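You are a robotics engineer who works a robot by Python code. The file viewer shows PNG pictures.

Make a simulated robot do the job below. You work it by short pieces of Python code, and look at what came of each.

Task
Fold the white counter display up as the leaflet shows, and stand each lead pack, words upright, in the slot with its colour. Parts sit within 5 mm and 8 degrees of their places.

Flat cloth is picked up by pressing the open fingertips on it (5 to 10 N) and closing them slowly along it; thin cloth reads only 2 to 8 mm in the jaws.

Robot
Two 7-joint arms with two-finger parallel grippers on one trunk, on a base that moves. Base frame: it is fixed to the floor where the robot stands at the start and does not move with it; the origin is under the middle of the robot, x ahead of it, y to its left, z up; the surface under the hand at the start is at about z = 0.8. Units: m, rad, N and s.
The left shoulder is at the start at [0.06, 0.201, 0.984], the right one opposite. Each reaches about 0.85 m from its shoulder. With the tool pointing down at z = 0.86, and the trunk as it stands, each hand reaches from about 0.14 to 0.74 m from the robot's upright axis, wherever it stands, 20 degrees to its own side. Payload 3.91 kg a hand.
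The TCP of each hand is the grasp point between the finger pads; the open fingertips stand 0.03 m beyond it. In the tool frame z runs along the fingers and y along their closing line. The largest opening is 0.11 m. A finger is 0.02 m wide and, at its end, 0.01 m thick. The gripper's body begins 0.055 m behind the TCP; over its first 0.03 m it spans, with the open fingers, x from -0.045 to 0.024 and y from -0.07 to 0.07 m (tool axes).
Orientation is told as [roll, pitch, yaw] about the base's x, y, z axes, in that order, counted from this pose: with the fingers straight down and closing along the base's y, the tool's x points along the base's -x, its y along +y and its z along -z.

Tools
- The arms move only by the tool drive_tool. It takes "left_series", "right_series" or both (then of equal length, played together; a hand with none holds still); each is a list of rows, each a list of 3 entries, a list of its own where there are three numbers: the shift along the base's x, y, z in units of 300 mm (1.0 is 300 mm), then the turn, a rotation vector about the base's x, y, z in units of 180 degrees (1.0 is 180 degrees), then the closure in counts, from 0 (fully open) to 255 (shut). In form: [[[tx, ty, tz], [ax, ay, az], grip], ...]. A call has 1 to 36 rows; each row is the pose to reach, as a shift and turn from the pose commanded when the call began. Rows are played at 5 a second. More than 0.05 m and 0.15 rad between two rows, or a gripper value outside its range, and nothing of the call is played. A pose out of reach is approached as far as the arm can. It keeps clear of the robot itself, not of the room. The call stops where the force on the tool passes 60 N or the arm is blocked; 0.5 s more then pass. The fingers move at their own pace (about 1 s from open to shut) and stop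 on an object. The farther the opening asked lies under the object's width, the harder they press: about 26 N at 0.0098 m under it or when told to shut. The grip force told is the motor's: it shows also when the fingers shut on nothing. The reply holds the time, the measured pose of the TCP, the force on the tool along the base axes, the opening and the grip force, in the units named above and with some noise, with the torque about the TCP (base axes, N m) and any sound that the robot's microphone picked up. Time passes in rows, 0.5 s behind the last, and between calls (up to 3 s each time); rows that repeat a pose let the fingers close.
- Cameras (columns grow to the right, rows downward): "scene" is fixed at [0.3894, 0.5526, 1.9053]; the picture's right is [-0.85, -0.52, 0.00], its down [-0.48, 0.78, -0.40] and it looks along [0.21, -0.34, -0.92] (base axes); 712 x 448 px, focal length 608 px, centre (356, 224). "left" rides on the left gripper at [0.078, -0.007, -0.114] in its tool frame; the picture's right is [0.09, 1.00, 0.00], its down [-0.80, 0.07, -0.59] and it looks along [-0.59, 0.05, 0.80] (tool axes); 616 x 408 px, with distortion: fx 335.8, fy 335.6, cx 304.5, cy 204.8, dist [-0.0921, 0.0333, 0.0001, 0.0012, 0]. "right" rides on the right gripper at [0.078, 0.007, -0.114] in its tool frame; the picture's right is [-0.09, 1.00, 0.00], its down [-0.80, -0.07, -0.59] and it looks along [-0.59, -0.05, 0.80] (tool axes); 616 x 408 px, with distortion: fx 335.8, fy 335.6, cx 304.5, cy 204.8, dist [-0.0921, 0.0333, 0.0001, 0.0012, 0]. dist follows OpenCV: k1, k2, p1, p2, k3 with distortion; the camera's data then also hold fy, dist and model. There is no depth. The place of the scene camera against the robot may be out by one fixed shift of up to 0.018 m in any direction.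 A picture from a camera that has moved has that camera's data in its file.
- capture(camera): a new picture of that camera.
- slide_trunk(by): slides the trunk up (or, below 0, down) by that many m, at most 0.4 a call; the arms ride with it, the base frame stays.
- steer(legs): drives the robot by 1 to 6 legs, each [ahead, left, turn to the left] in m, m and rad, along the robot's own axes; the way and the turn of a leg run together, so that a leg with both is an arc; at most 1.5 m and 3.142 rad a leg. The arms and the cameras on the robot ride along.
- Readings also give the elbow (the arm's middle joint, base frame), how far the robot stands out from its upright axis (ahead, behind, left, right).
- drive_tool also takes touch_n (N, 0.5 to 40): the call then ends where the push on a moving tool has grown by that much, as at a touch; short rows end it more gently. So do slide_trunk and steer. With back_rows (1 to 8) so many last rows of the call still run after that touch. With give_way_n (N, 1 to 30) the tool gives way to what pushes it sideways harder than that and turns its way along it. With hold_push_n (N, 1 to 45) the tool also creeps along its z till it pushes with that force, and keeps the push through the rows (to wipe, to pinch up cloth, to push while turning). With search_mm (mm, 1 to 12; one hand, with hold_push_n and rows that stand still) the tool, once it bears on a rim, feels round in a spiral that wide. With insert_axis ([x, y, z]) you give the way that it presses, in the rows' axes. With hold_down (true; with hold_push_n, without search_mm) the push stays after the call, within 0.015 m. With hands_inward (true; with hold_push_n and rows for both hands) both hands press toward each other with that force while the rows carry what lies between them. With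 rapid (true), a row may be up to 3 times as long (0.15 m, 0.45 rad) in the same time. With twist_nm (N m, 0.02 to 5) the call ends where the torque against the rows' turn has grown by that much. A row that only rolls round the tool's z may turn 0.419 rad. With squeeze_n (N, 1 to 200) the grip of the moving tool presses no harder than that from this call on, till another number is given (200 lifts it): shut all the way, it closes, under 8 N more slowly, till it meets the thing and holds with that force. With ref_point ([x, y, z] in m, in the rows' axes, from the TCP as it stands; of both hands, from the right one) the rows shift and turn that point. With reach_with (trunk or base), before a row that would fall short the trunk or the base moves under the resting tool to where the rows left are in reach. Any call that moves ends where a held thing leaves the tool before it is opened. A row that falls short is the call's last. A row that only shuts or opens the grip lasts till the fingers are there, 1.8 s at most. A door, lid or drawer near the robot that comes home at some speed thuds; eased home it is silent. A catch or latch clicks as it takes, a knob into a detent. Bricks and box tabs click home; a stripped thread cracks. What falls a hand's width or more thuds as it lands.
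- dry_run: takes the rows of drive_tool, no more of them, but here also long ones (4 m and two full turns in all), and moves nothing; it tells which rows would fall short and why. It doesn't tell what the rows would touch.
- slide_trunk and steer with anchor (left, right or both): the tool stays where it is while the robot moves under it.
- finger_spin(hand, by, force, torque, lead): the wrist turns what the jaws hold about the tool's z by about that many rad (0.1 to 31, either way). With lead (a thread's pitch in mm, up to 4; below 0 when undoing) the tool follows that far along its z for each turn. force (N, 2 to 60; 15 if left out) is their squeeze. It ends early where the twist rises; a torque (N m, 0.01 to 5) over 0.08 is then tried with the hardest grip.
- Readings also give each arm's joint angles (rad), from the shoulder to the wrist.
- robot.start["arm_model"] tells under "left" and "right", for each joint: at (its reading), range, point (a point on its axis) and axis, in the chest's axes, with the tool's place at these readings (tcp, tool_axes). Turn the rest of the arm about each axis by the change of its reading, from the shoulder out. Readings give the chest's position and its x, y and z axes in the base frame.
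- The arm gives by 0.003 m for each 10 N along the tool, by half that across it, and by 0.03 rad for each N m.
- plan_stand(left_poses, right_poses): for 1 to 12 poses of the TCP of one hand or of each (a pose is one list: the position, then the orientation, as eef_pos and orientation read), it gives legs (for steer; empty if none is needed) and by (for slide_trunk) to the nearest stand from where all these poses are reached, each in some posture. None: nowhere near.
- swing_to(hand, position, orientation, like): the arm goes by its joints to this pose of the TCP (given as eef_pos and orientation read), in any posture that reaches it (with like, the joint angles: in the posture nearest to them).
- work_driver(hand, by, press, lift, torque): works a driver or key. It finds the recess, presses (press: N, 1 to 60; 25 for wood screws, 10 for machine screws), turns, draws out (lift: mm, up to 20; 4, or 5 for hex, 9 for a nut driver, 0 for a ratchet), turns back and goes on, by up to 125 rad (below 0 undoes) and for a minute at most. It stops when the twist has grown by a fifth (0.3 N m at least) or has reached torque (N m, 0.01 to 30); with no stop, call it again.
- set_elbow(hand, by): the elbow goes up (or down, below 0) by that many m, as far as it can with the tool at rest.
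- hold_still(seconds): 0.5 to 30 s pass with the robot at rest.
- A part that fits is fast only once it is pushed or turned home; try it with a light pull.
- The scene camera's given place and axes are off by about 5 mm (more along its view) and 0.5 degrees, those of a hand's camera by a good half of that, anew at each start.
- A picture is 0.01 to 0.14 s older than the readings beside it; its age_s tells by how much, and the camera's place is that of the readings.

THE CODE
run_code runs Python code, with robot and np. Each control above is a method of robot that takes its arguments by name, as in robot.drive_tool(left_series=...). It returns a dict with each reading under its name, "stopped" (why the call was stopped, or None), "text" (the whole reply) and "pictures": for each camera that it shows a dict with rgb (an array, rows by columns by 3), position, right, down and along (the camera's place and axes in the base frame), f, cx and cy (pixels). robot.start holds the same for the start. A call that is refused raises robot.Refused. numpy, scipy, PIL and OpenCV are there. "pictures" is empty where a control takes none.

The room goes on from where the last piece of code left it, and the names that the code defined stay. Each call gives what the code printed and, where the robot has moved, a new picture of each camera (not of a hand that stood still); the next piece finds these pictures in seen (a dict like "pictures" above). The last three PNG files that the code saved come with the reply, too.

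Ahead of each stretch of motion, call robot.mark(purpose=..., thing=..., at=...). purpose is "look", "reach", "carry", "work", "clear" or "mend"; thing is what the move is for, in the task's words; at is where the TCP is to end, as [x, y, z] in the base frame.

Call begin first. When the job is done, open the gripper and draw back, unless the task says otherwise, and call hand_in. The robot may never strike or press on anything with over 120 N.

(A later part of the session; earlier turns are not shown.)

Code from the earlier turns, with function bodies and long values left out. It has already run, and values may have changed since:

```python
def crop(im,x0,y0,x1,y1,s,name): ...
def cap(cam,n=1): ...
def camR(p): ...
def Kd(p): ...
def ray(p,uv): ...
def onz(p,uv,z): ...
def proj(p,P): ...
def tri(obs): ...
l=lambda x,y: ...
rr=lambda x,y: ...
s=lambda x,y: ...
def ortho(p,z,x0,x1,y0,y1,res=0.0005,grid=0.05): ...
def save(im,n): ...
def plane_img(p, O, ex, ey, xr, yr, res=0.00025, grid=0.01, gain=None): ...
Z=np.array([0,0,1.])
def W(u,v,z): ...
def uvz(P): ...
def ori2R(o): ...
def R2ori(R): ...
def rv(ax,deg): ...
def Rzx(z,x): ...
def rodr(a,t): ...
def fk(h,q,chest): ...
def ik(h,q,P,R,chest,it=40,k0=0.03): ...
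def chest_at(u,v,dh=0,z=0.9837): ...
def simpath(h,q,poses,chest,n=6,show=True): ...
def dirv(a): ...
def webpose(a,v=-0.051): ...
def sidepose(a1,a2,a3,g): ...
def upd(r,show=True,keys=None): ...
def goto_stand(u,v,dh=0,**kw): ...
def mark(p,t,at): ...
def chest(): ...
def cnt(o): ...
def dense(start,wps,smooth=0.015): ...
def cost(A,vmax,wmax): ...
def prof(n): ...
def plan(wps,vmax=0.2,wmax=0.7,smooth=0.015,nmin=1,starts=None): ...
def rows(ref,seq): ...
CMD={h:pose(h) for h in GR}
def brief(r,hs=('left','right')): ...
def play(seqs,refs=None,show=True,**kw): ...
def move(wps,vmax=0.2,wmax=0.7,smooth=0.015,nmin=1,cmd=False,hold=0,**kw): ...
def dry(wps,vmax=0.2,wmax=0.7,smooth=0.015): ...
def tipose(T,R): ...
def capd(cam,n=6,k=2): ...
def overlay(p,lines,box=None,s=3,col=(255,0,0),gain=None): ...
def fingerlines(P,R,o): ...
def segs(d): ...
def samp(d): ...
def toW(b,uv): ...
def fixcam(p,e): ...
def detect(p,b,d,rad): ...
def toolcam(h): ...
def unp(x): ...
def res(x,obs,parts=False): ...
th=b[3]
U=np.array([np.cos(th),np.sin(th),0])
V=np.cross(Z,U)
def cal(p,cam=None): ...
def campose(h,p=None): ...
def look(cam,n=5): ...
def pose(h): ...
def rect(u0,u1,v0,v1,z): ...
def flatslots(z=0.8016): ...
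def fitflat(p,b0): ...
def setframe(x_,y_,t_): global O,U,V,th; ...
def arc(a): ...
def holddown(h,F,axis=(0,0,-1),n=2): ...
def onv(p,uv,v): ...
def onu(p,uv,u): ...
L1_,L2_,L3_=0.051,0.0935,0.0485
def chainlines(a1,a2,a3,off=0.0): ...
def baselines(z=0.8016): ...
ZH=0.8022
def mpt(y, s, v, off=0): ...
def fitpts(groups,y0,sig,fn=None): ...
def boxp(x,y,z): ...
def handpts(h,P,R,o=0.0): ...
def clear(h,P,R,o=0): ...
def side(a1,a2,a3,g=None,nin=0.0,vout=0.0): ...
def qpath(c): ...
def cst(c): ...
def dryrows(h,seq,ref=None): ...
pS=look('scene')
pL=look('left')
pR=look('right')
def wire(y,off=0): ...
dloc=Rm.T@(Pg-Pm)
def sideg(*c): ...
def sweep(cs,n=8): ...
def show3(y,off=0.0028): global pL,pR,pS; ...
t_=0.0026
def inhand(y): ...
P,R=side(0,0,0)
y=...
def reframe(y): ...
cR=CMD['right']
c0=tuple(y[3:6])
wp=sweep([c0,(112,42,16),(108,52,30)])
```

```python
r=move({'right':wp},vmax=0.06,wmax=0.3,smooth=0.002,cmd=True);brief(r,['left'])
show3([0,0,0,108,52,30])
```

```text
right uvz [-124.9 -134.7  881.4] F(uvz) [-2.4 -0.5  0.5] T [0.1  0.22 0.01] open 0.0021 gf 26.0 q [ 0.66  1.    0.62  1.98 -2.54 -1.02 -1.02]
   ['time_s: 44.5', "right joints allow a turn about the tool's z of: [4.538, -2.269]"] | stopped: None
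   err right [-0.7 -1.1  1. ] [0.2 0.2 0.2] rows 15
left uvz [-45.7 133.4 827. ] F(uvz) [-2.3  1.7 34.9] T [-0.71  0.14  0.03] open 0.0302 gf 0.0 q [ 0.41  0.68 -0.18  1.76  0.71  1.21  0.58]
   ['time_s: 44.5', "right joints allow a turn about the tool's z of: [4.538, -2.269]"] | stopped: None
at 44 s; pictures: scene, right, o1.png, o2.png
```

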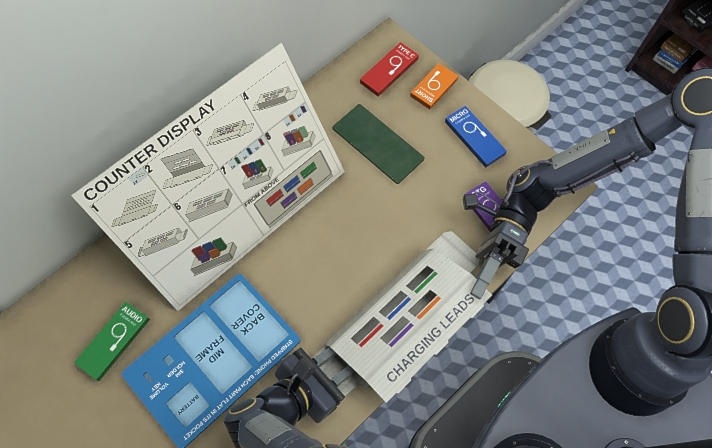

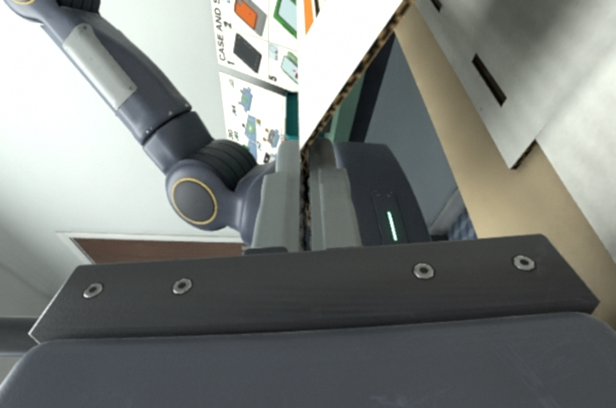

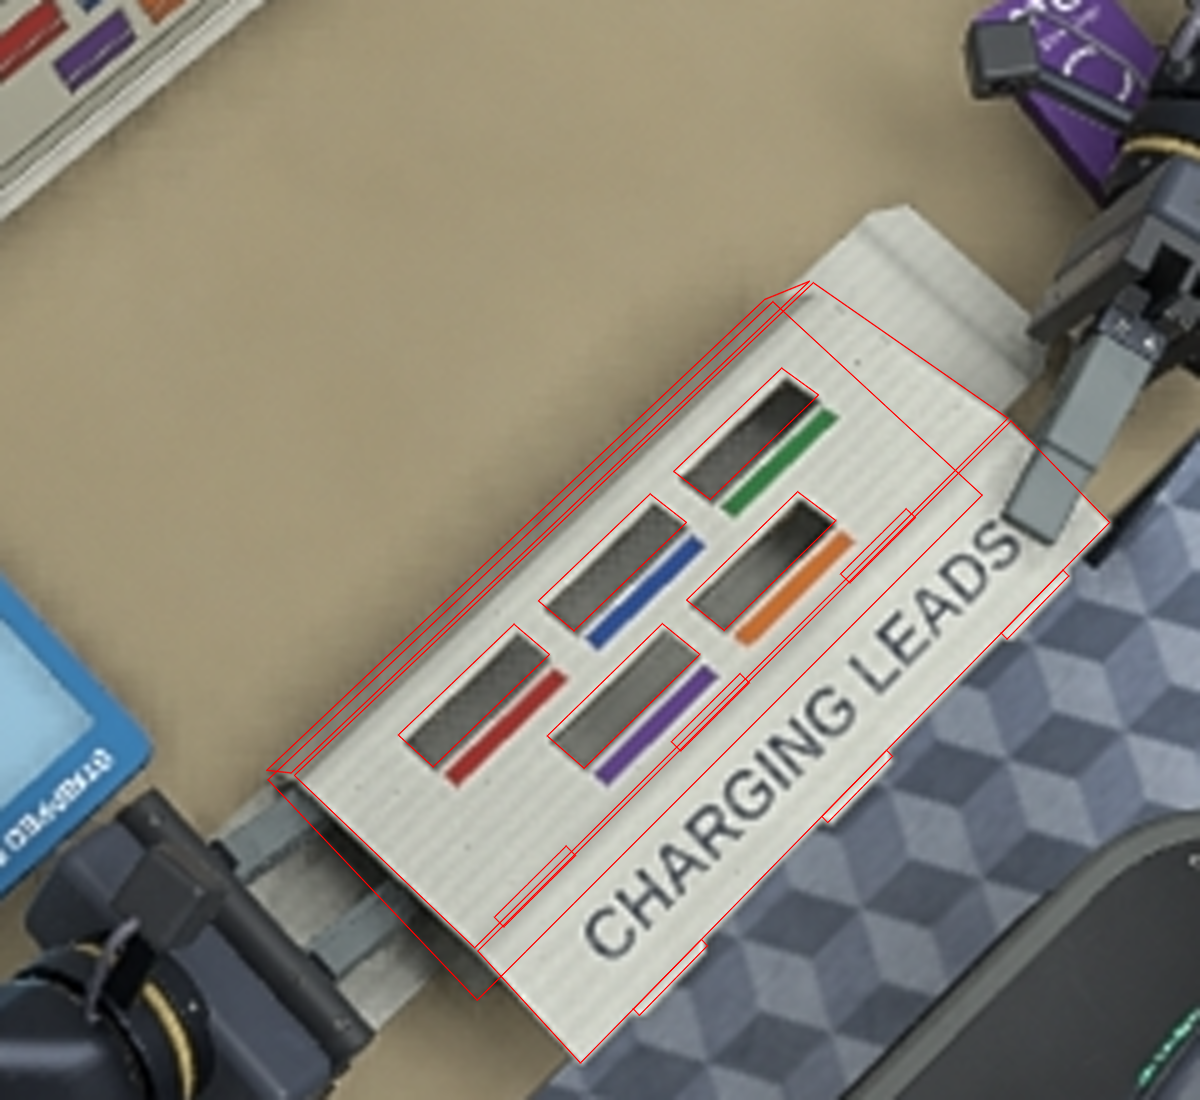

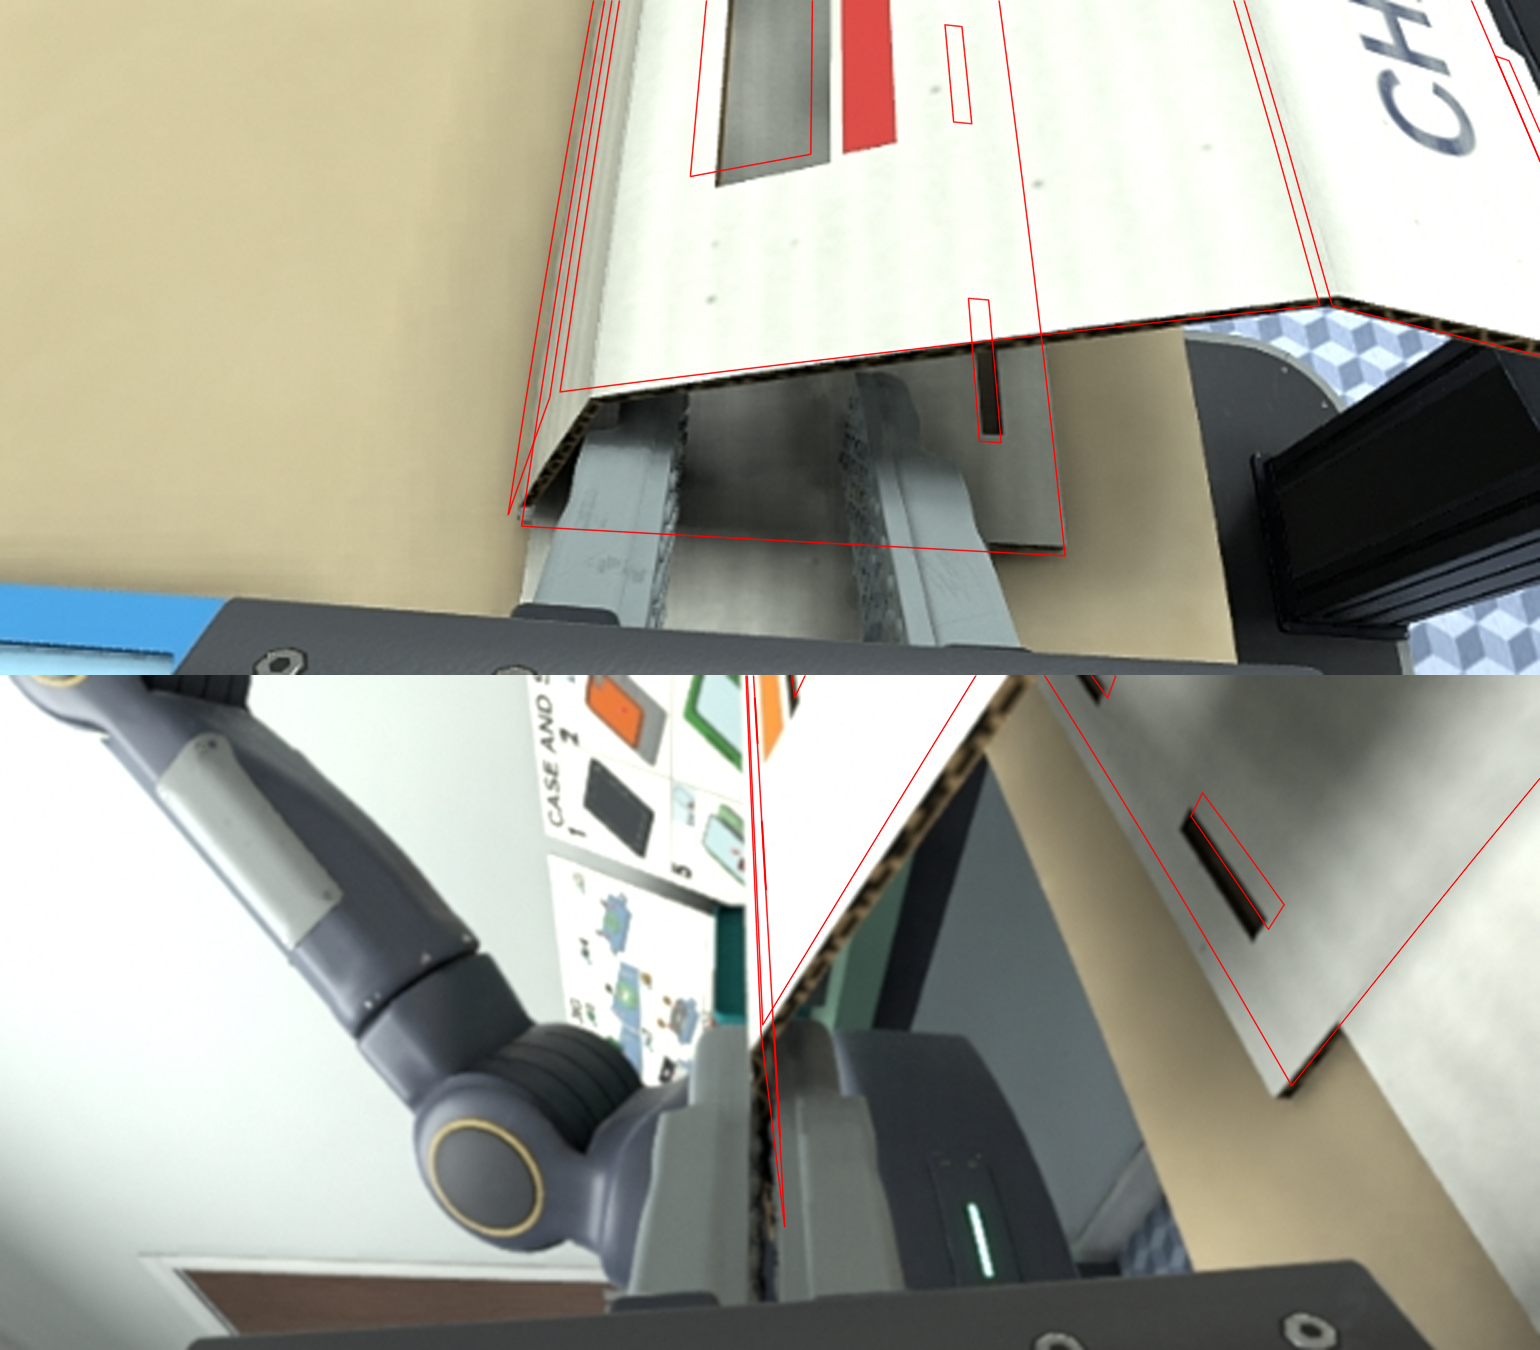

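```python
wp=sweep([(108,52,30),(101,61,65),(93,71,110),(90,83,97)])
print([clear('right',*w[:2]) for w in wp[3::4]])
r=move({'right':wp},vmax=0.06,wmax=0.4,smooth=0.002,cmd=True);brief(r,['left'])
ZHold=ZH
show3([0,0,0,90,83,97],0.0014)
save(np.hstack([overlay(pL,[],(350,80,510,240),6),overlay(pR,[],(230,80,390,240),6)]),'o3.png')
```

```text
[{'fing': 54, 'body': 19, 'bump': 35, 'cam': 92, 'wrist': 50}, {'fing': 47, 'body': 22, 'bump': 28, 'cam': 112, 'wrist': 58}, {'fing': 41, 'body': 34, 'bump': 28, 'cam': 133, 'wrist': 64}, {'fing': 40, 'body': 46, 'bump': 31, 'cam': 142, 'wrist': 65}, {'fing': 33, 'body': 41, 'bump': 25, 'cam': 136, 'wrist': 58}, {'fing': 26, 'body': 36, 'bump': 19, 'cam': 129, 'wrist': 50}]
right uvz [ -95.2 -135.5  844.4] F(uvz) [-3.  -2.3  1.1] T [-0.02  0.04  0.28] open 0.0021 gf 25.4 q [ 0.73  0.97  0.68  2.08 -2.49 -0.61 -2.44]
   ['time_s: 49.2', "right joints allow a turn about the tool's z of: [5.934, -0.873]"] | stopped: None
   err right [-1.  -2.   0.4] [ 0.2 -0.6  0.7] rows 22
left uvz [-45.7 133.7 826.8] F(uvz) [ 0.6  0.5 36.2] T [-0.69  0.16  0.01] open 0.0303 gf 0.0 q [ 0.4   0.68 -0.18  1.76  0.71  1.21  0.58]
   ['time_s: 49.2', "right joints allow a turn about the tool's z of: [5.934, -0.873]"] | stopped: None
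at 49 s; pictures: scene, right, o1.png, o2.png, o3.png
```

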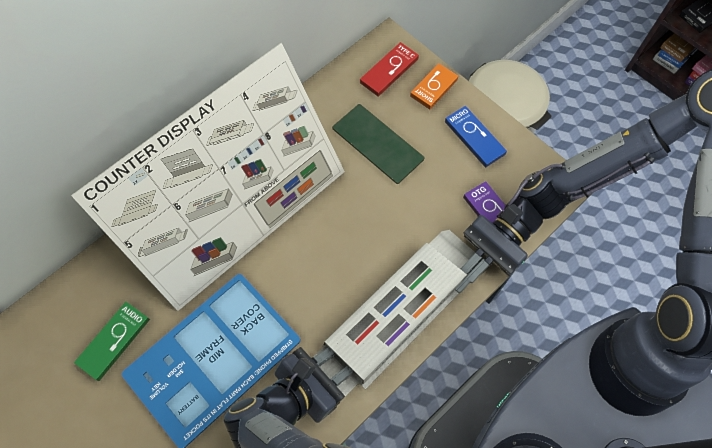

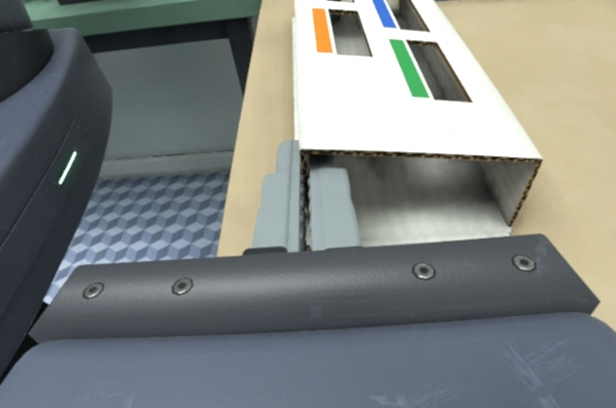

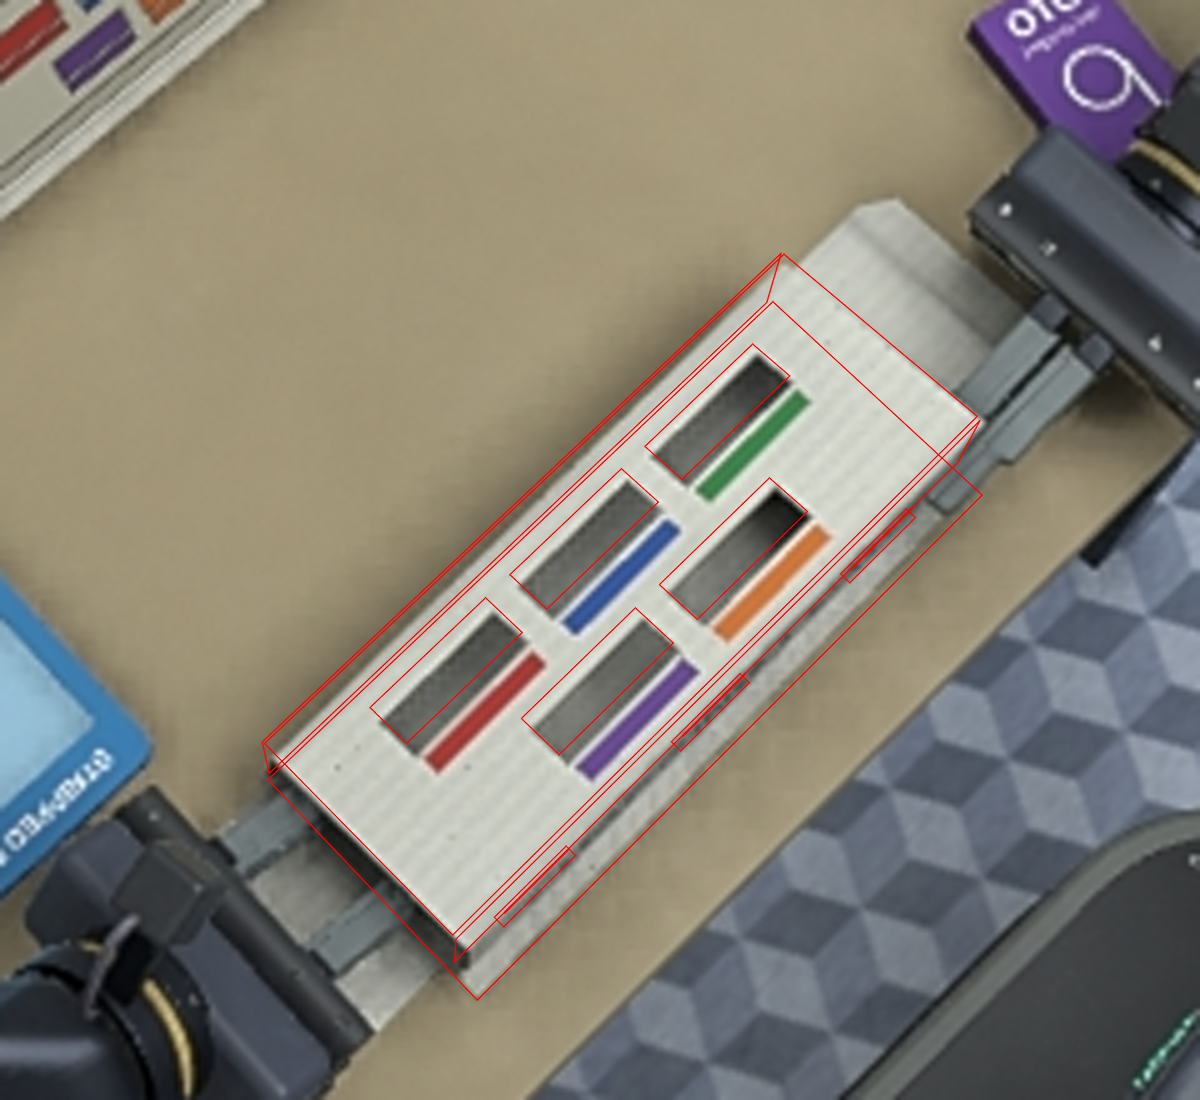

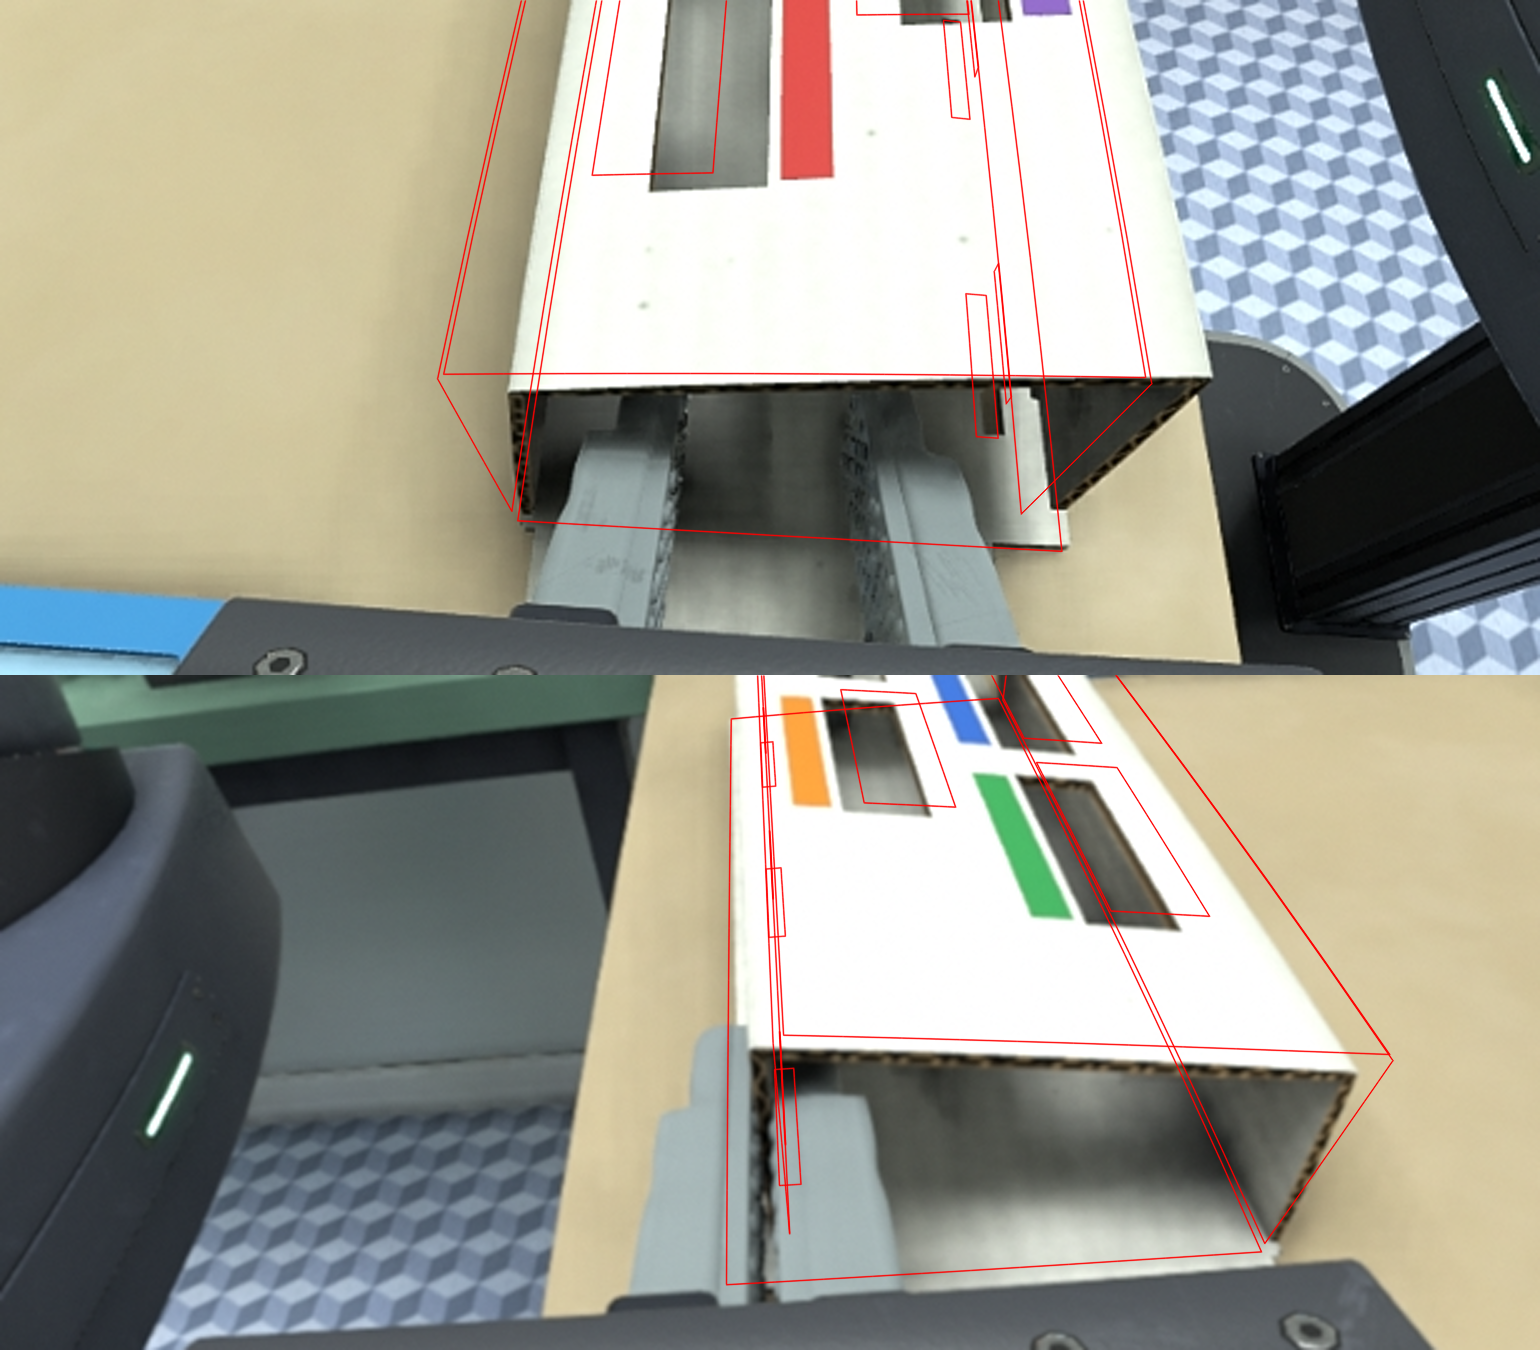

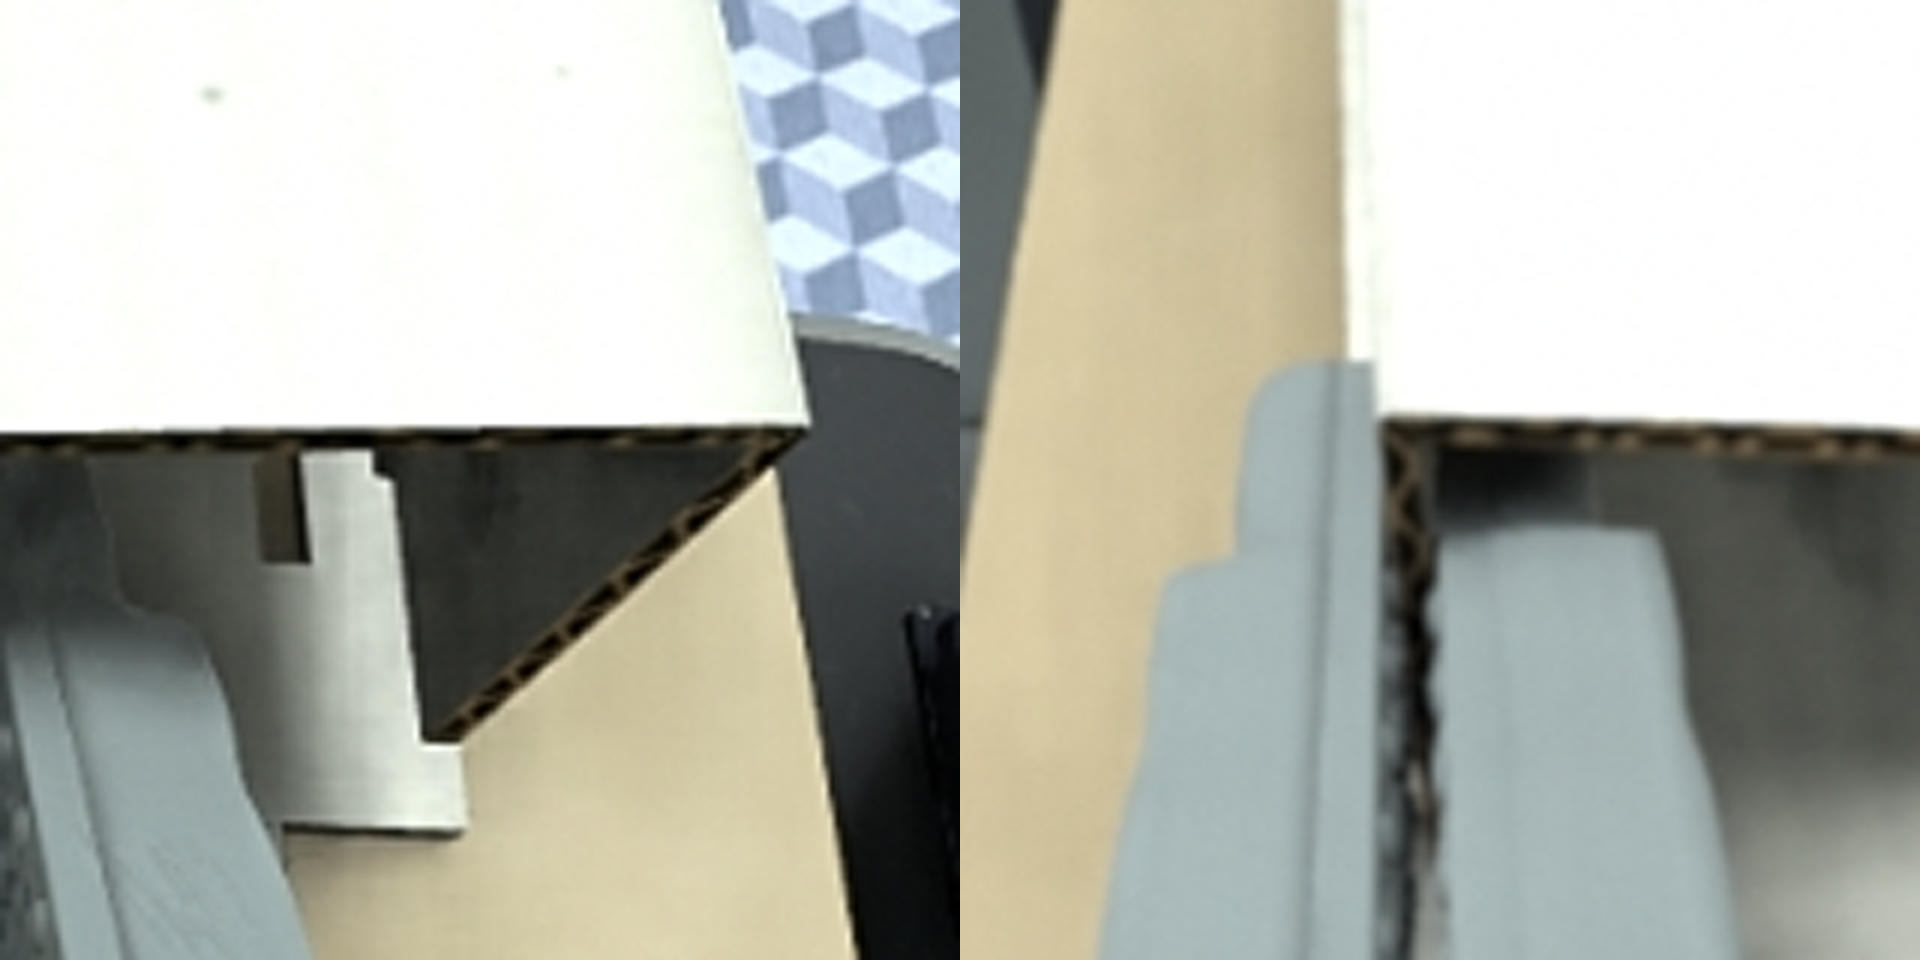

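```python
T_=0.0028;ZH=0.8012
_mpt=mpt
def mpt(y,s,v,off=0): return _mpt(y,s,v,off-T_/2)
def mptL(y,s,v,off=0):
    global L1_,L2_
    o=L1_,L2_;L1_,L2_=y[6:8]
    if s=='H2': P=_mpt(y,L1_,v,0);P=P+(_mpt(y,L1_,v,T_/2)-P)+(_mpt(y,L1_+1e-7,v,T_/2)-P)
    elif s=='H3': P=_mpt(y,L1_+L2_,v,0);P=P+(_mpt(y,L1_+L2_,v,T_/2)-P)+(_mpt(y,L1_+L2_+1e-7,v,T_/2)-P)
    else: P=mpt(y,s,v,off)
    L1_,L2_=o;return P
t_=T_
y=fitpts([(pS,(270,190),5,[(477,1001,-.1077,.1324),(380,720,.0677,.096,t_),(416,756,.086,.096,t_),(756,353,.0677,-.096,t_),(793,383,.086,-.096,t_),(529,730,.1078,.062,t_),(811,520,.1261,-.062,t_),(898,197,-.0105,-.1993),(859,207,-.0015,-.186)]),
(pL,(0,0),2.5,[(650,192,.0677,.096,t_),(768,186,.086,.096,t_),(1069,545,-.1077,.1324),(1212,377,'H3',.1305),(509,392,'H2',.1305),(983,434,-.0915,.108),(1005,435,-.0962,.108),(1051,509,.1929,.1305,0),(1067,509,.1929,.1305,t_),(902,25,.1078,.062,t_),(1012,21,.1261,.062,t_)]),
(pR,(0,-270),2.5,[(750,1048,'H3',-.1305),(1357,1073,'H2',-.1305),(1086,923,.086,-.096,t_),(1181,931,.0677,-.096,t_),(1015,775,.086,-.04,t_),(1091,781,.0677,-.04,t_),(843,810,.1261,-.062,t_),(932,816,.1078,-.062,t_),(1283,1240,.002,-.1305,t_)])],[0,0,0,95,80,95,.051,.0935],[.01,.01,3,20,20,20,.002,.002],mptL)
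print(y);L1_,L2_=y[6:8];inhand(y)
y2=y.copy();y2[:3]=0;print('tab',uvz(_mpt(y2,.1957,0,0)))
```

```text
scene [[-0.1, -0.6], [-0.0, 0.5], [0.2, 0.4], [0.1, -0.1], [0.2, 0.1], [0.5, 0.1], [0.7, -0.5], [-0.2, 0.5], [-0.4, -0.0]]
left [[0.1, -0.3], [0.4, -0.2], [-0.4, 0.7], [0.8, -0.2], [-0.7, -1.0], [-0.6, 0.2], [-0.8, 0.3], [0.3, 0.6], [-0.4, 0.8], [-0.1, -0.1], [0.2, -0.3]]
right [[0.4, -0.6], [2.4, -2.0], [-0.4, 0.4], [0.1, -0.2], [-1.1, -0.3], [0.2, -0.1], [-0.7, 0.8], [0.1, 0.7], [-1.8, 1.1]]
[ 0.0017  0.0008  0.9203 98.6249 72.8273 98.3488  0.0513  0.0931]
TCP in wall (s,v,n) [21.3294 -4.29    0.7136] 
tool axes [[-0.9619  0.2731 -0.0132]
 [-0.0146 -0.0032  0.9999]
 [ 0.2731  0.962   0.0071]]
tab [-0.0999 -0.      0.8144]
at 49 s; pictures: none, as the robot has not moved
```

```python
reframe(y);y[:3]=0
def wallmove(y,du,dz,dpsi):
    tab=_mpt(y,.1957,-.13,0);P,R=CMD['right'];Q=rv(-V,dpsi)
    return (tab+U*du+Z*dz+Q@(P-tab),Q@R,0.0)
r=move({'right':[wallmove(y,0.0063,-0.0105,3.0)]},vmax=0.02,wmax=0.2,smooth=0,cmd=True)
show3([0,0,0,95,83,95],T_)
save(np.hstack([overlay(pL,[],(350,110,510,240),7),overlay(pS,[],(350,270,480,400),7)]),'o3.png')
```

```text
right uvz [ -93.9 -134.8  833.6] F(uvz) [-2.1 -0.2  1.8] T [0.01 0.08 0.3 ] open 0.0021 gf 25.8 q [ 0.74  1.    0.68  2.06 -2.5  -0.6  -2.49]
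   ['time_s: 50.5', "right joints allow a turn about the tool's z of: [5.934, -0.698]"] | stopped: None
   err right [-0.6 -2.   0.1] [ 0.1 -0.2  0.6] rows 5
at 51 s; pictures: scene, right, o1.png, o2.png
```

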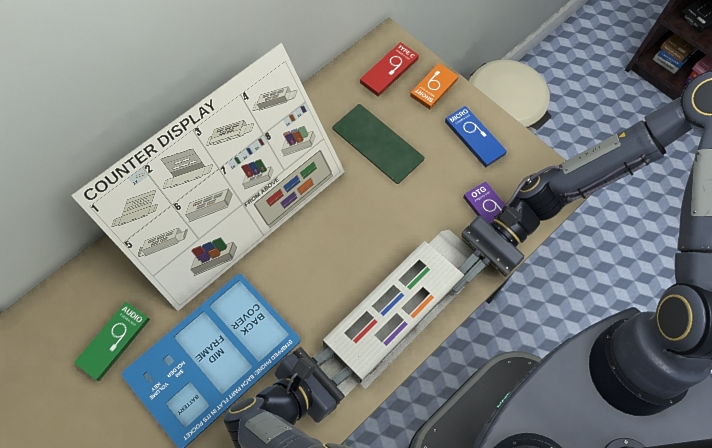

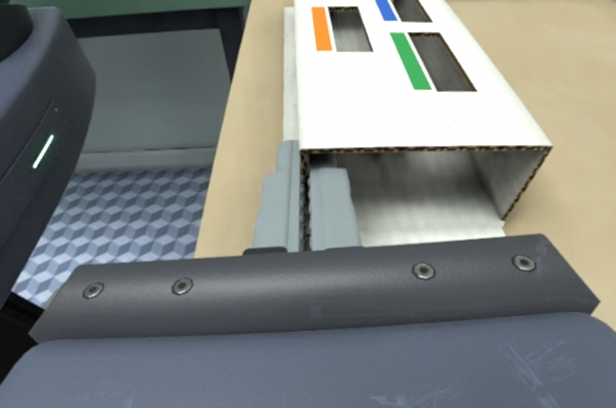

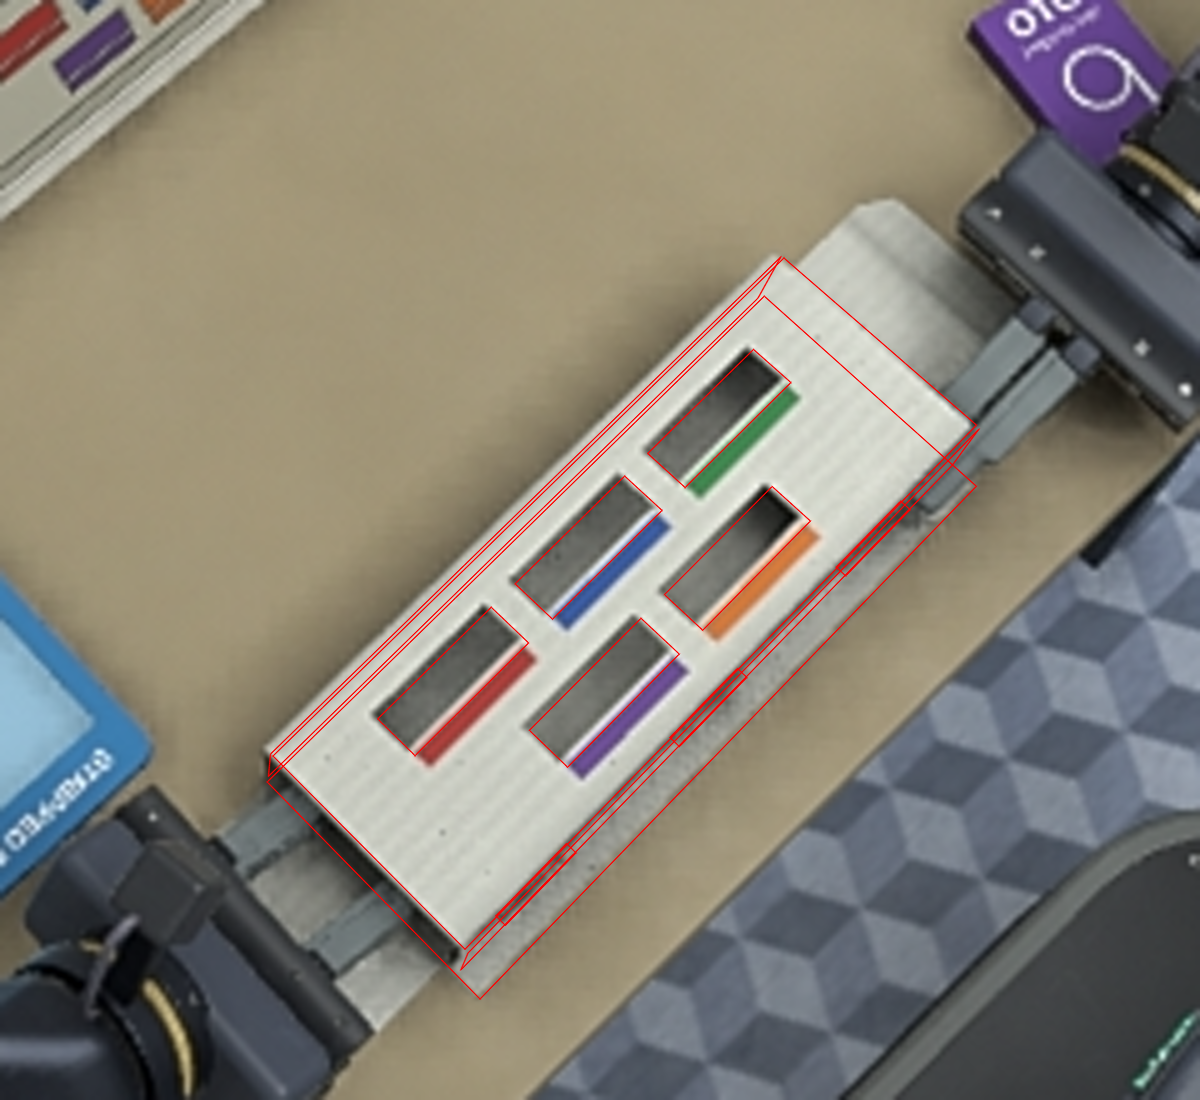

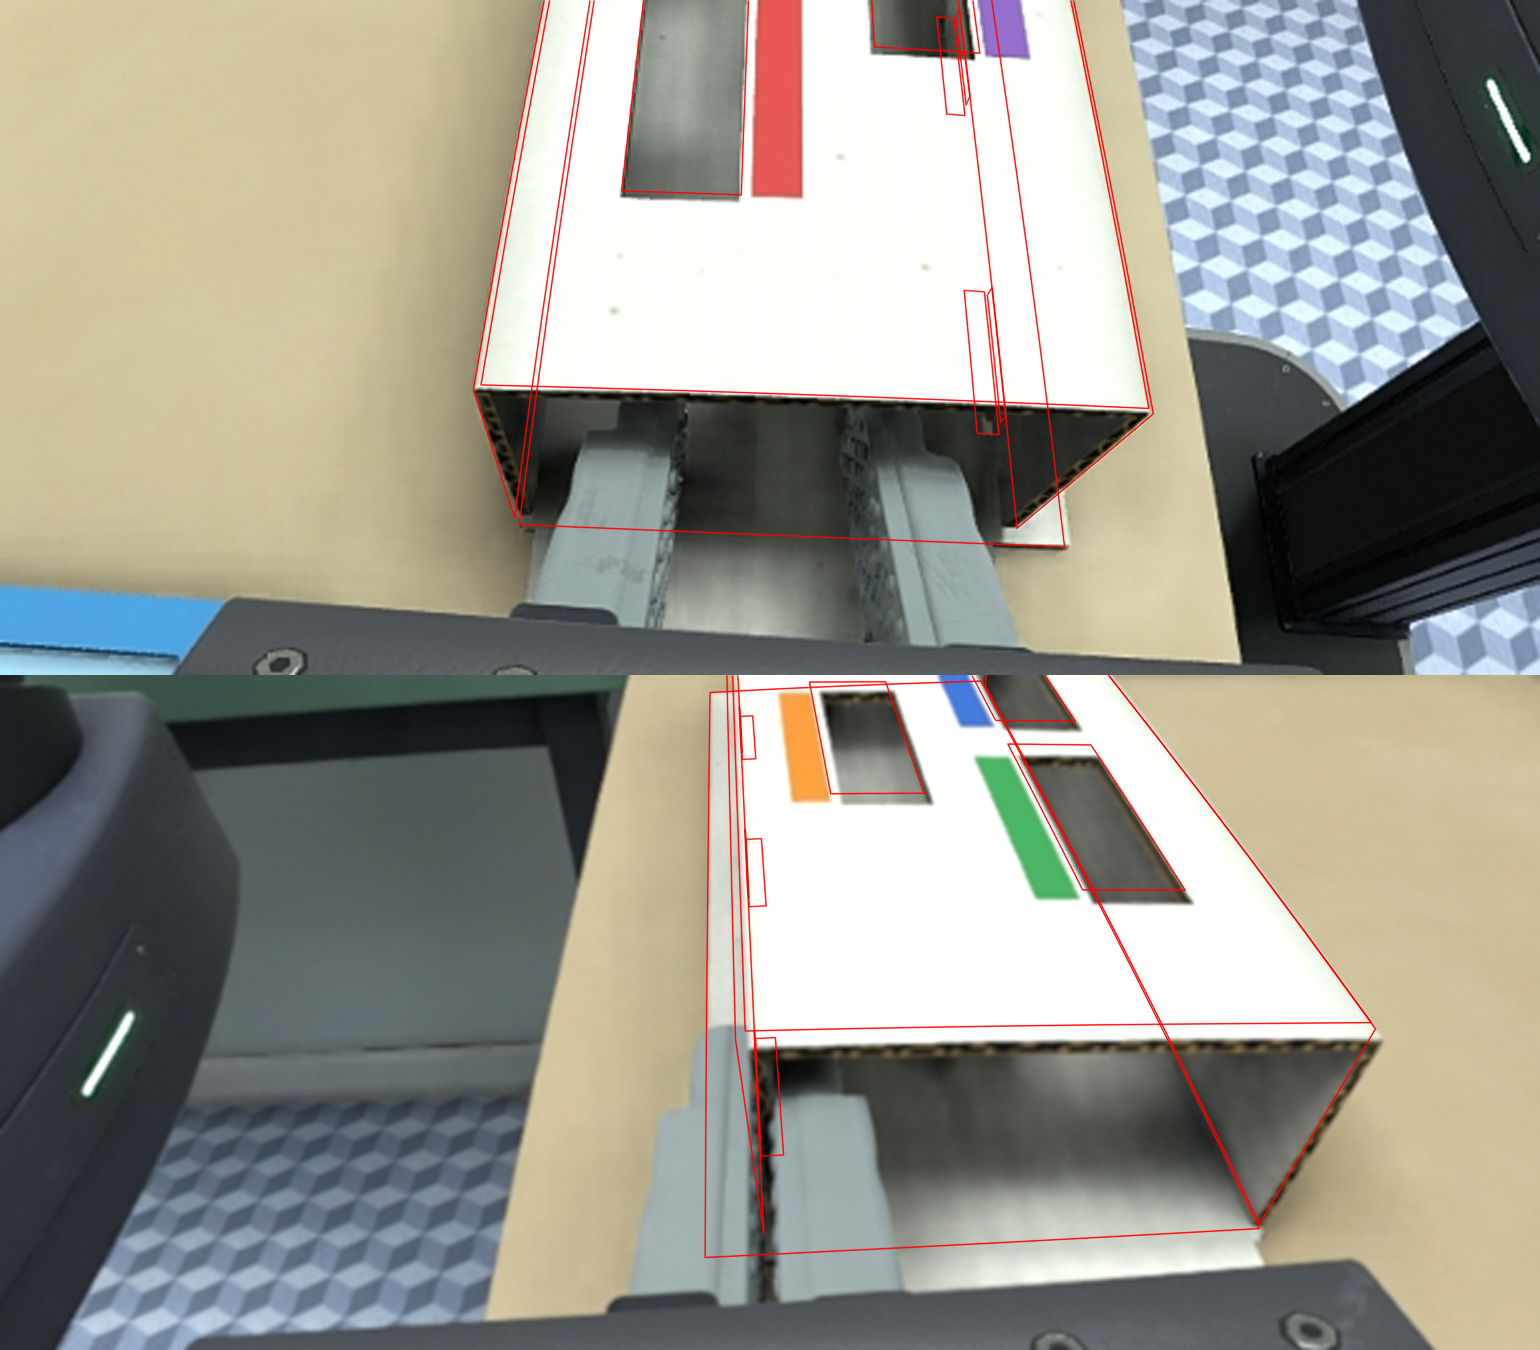

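```python
y=np.array([0,0,0,95,83,95.])
r=move({'right':[wallmove(y,0.0,-0.0065,-1.0)]},vmax=0.006,wmax=0.2,smooth=0,cmd=True,touch_n=12);brief(r,['left'])
def gam(im,g=0.5): return (255*(im/255.)**g).astype(np.uint8)
pL0=pL;pL=look('left')
save(gam(np.hstack([overlay(pL0,[],(350,130,480,240),7),overlay(pL,[],(350,130,480,240),7)])),'o3.png')
```

```text
right uvz [ -93.8 -133.8  831.2] F(uvz) [-2.5 -0.3  2.3] T [-0.04 -0.21  0.2 ] open 0.0022 gf 26.3 q [ 0.74  1.01  0.67  2.05 -2.5  -0.6  -2.49]
   ['time_s: 53.1', "right joints allow a turn about the tool's z of: [5.934, -0.698]", 'heard: click, click, click', "stopped in row 8 (right hand): the force on the tool changed by as much as was asked; the commanded pose now lies on the row's line, as far along as the tool got"] | stopped: stopped in row 8 (right hand): the force on the tool changed by as much as was asked; the commanded pose now lies on the row's line, as far along as the tool got
   err right [-1.  -0.9  4.2] [ 0.1 -1.1  0.8] rows 8
left uvz [-45.2 133.5 826.7] F(uvz) [-1.1  0.2 35.9] T [-0.68  0.16  0.01] open 0.0303 gf 0.1 q [ 0.4   0.68 -0.18  1.76  0.71  1.21  0.58]
   ['time_s: 53.1', "right joints allow a turn about the tool's z of: [5.934, -0.698]", 'heard: click, click, click', "stopped in row 8 (right hand): the force on the tool changed by as much as was asked; the commanded pose now lies on the row's line, as far along as the tool got"] | stopped: stopped in row 8 (right hand): the force on the tool changed by as much as was asked; the commanded pose now lies on the row's line, as far along as the tool got
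at 53 s; pictures: scene, right, o3.png
```

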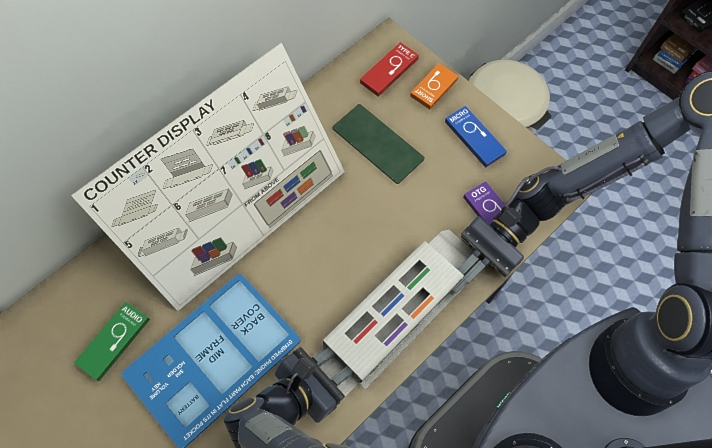

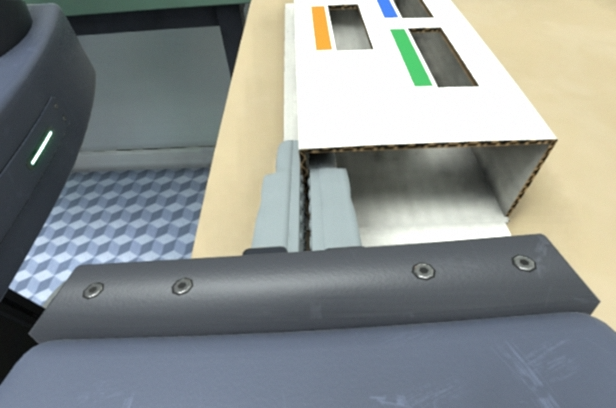

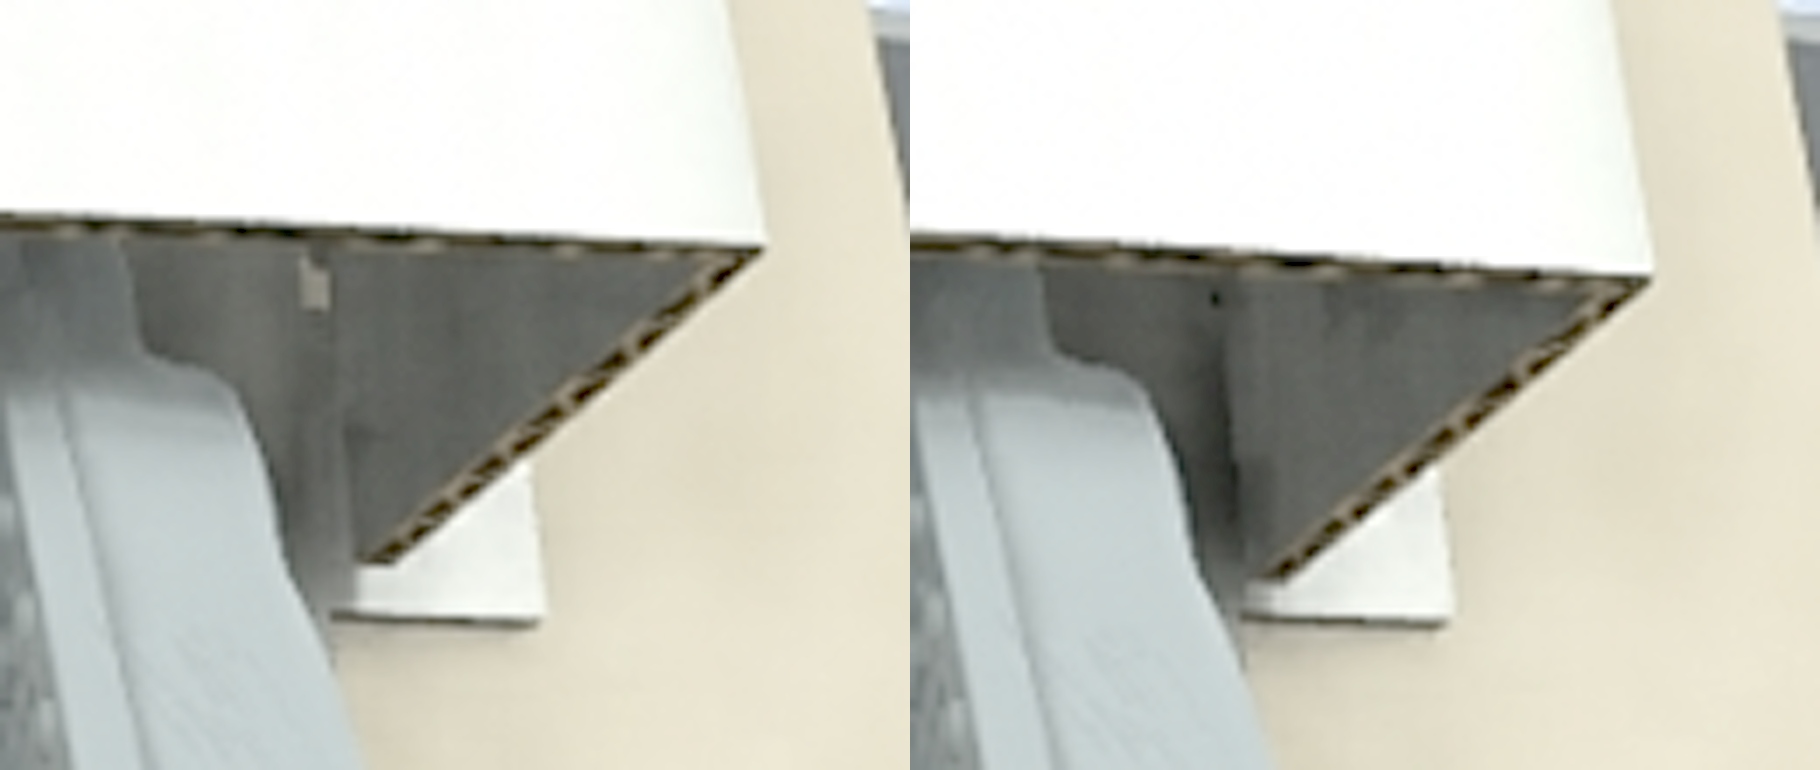

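```python
P,R=pose('right')
mark('clear','white counter display',P-R[:,2]*0.04)
r=play({'right':[(P,R,0.02)]*2})
show3([0,0,0,90,90,90],T_)
```

```text
right uvz [ -94.2 -134.9  832.1] F(uvz) [ 0.7 -0.3  0.1] T [-0.    0.01 -0.02] open 0.0202 gf 0.1 q [ 0.73  1.01  0.66  2.05 -2.51 -0.61 -2.49]
   ['time_s: 55.1', "right joints allow a turn about the tool's z of: [5.934, -0.698]"] | stopped: None
   err right [-0.4 -1.1  0.9] [0.1 0.1 0.4] rows 2
at 55 s; pictures: scene, right, o1.png, o2.png
```

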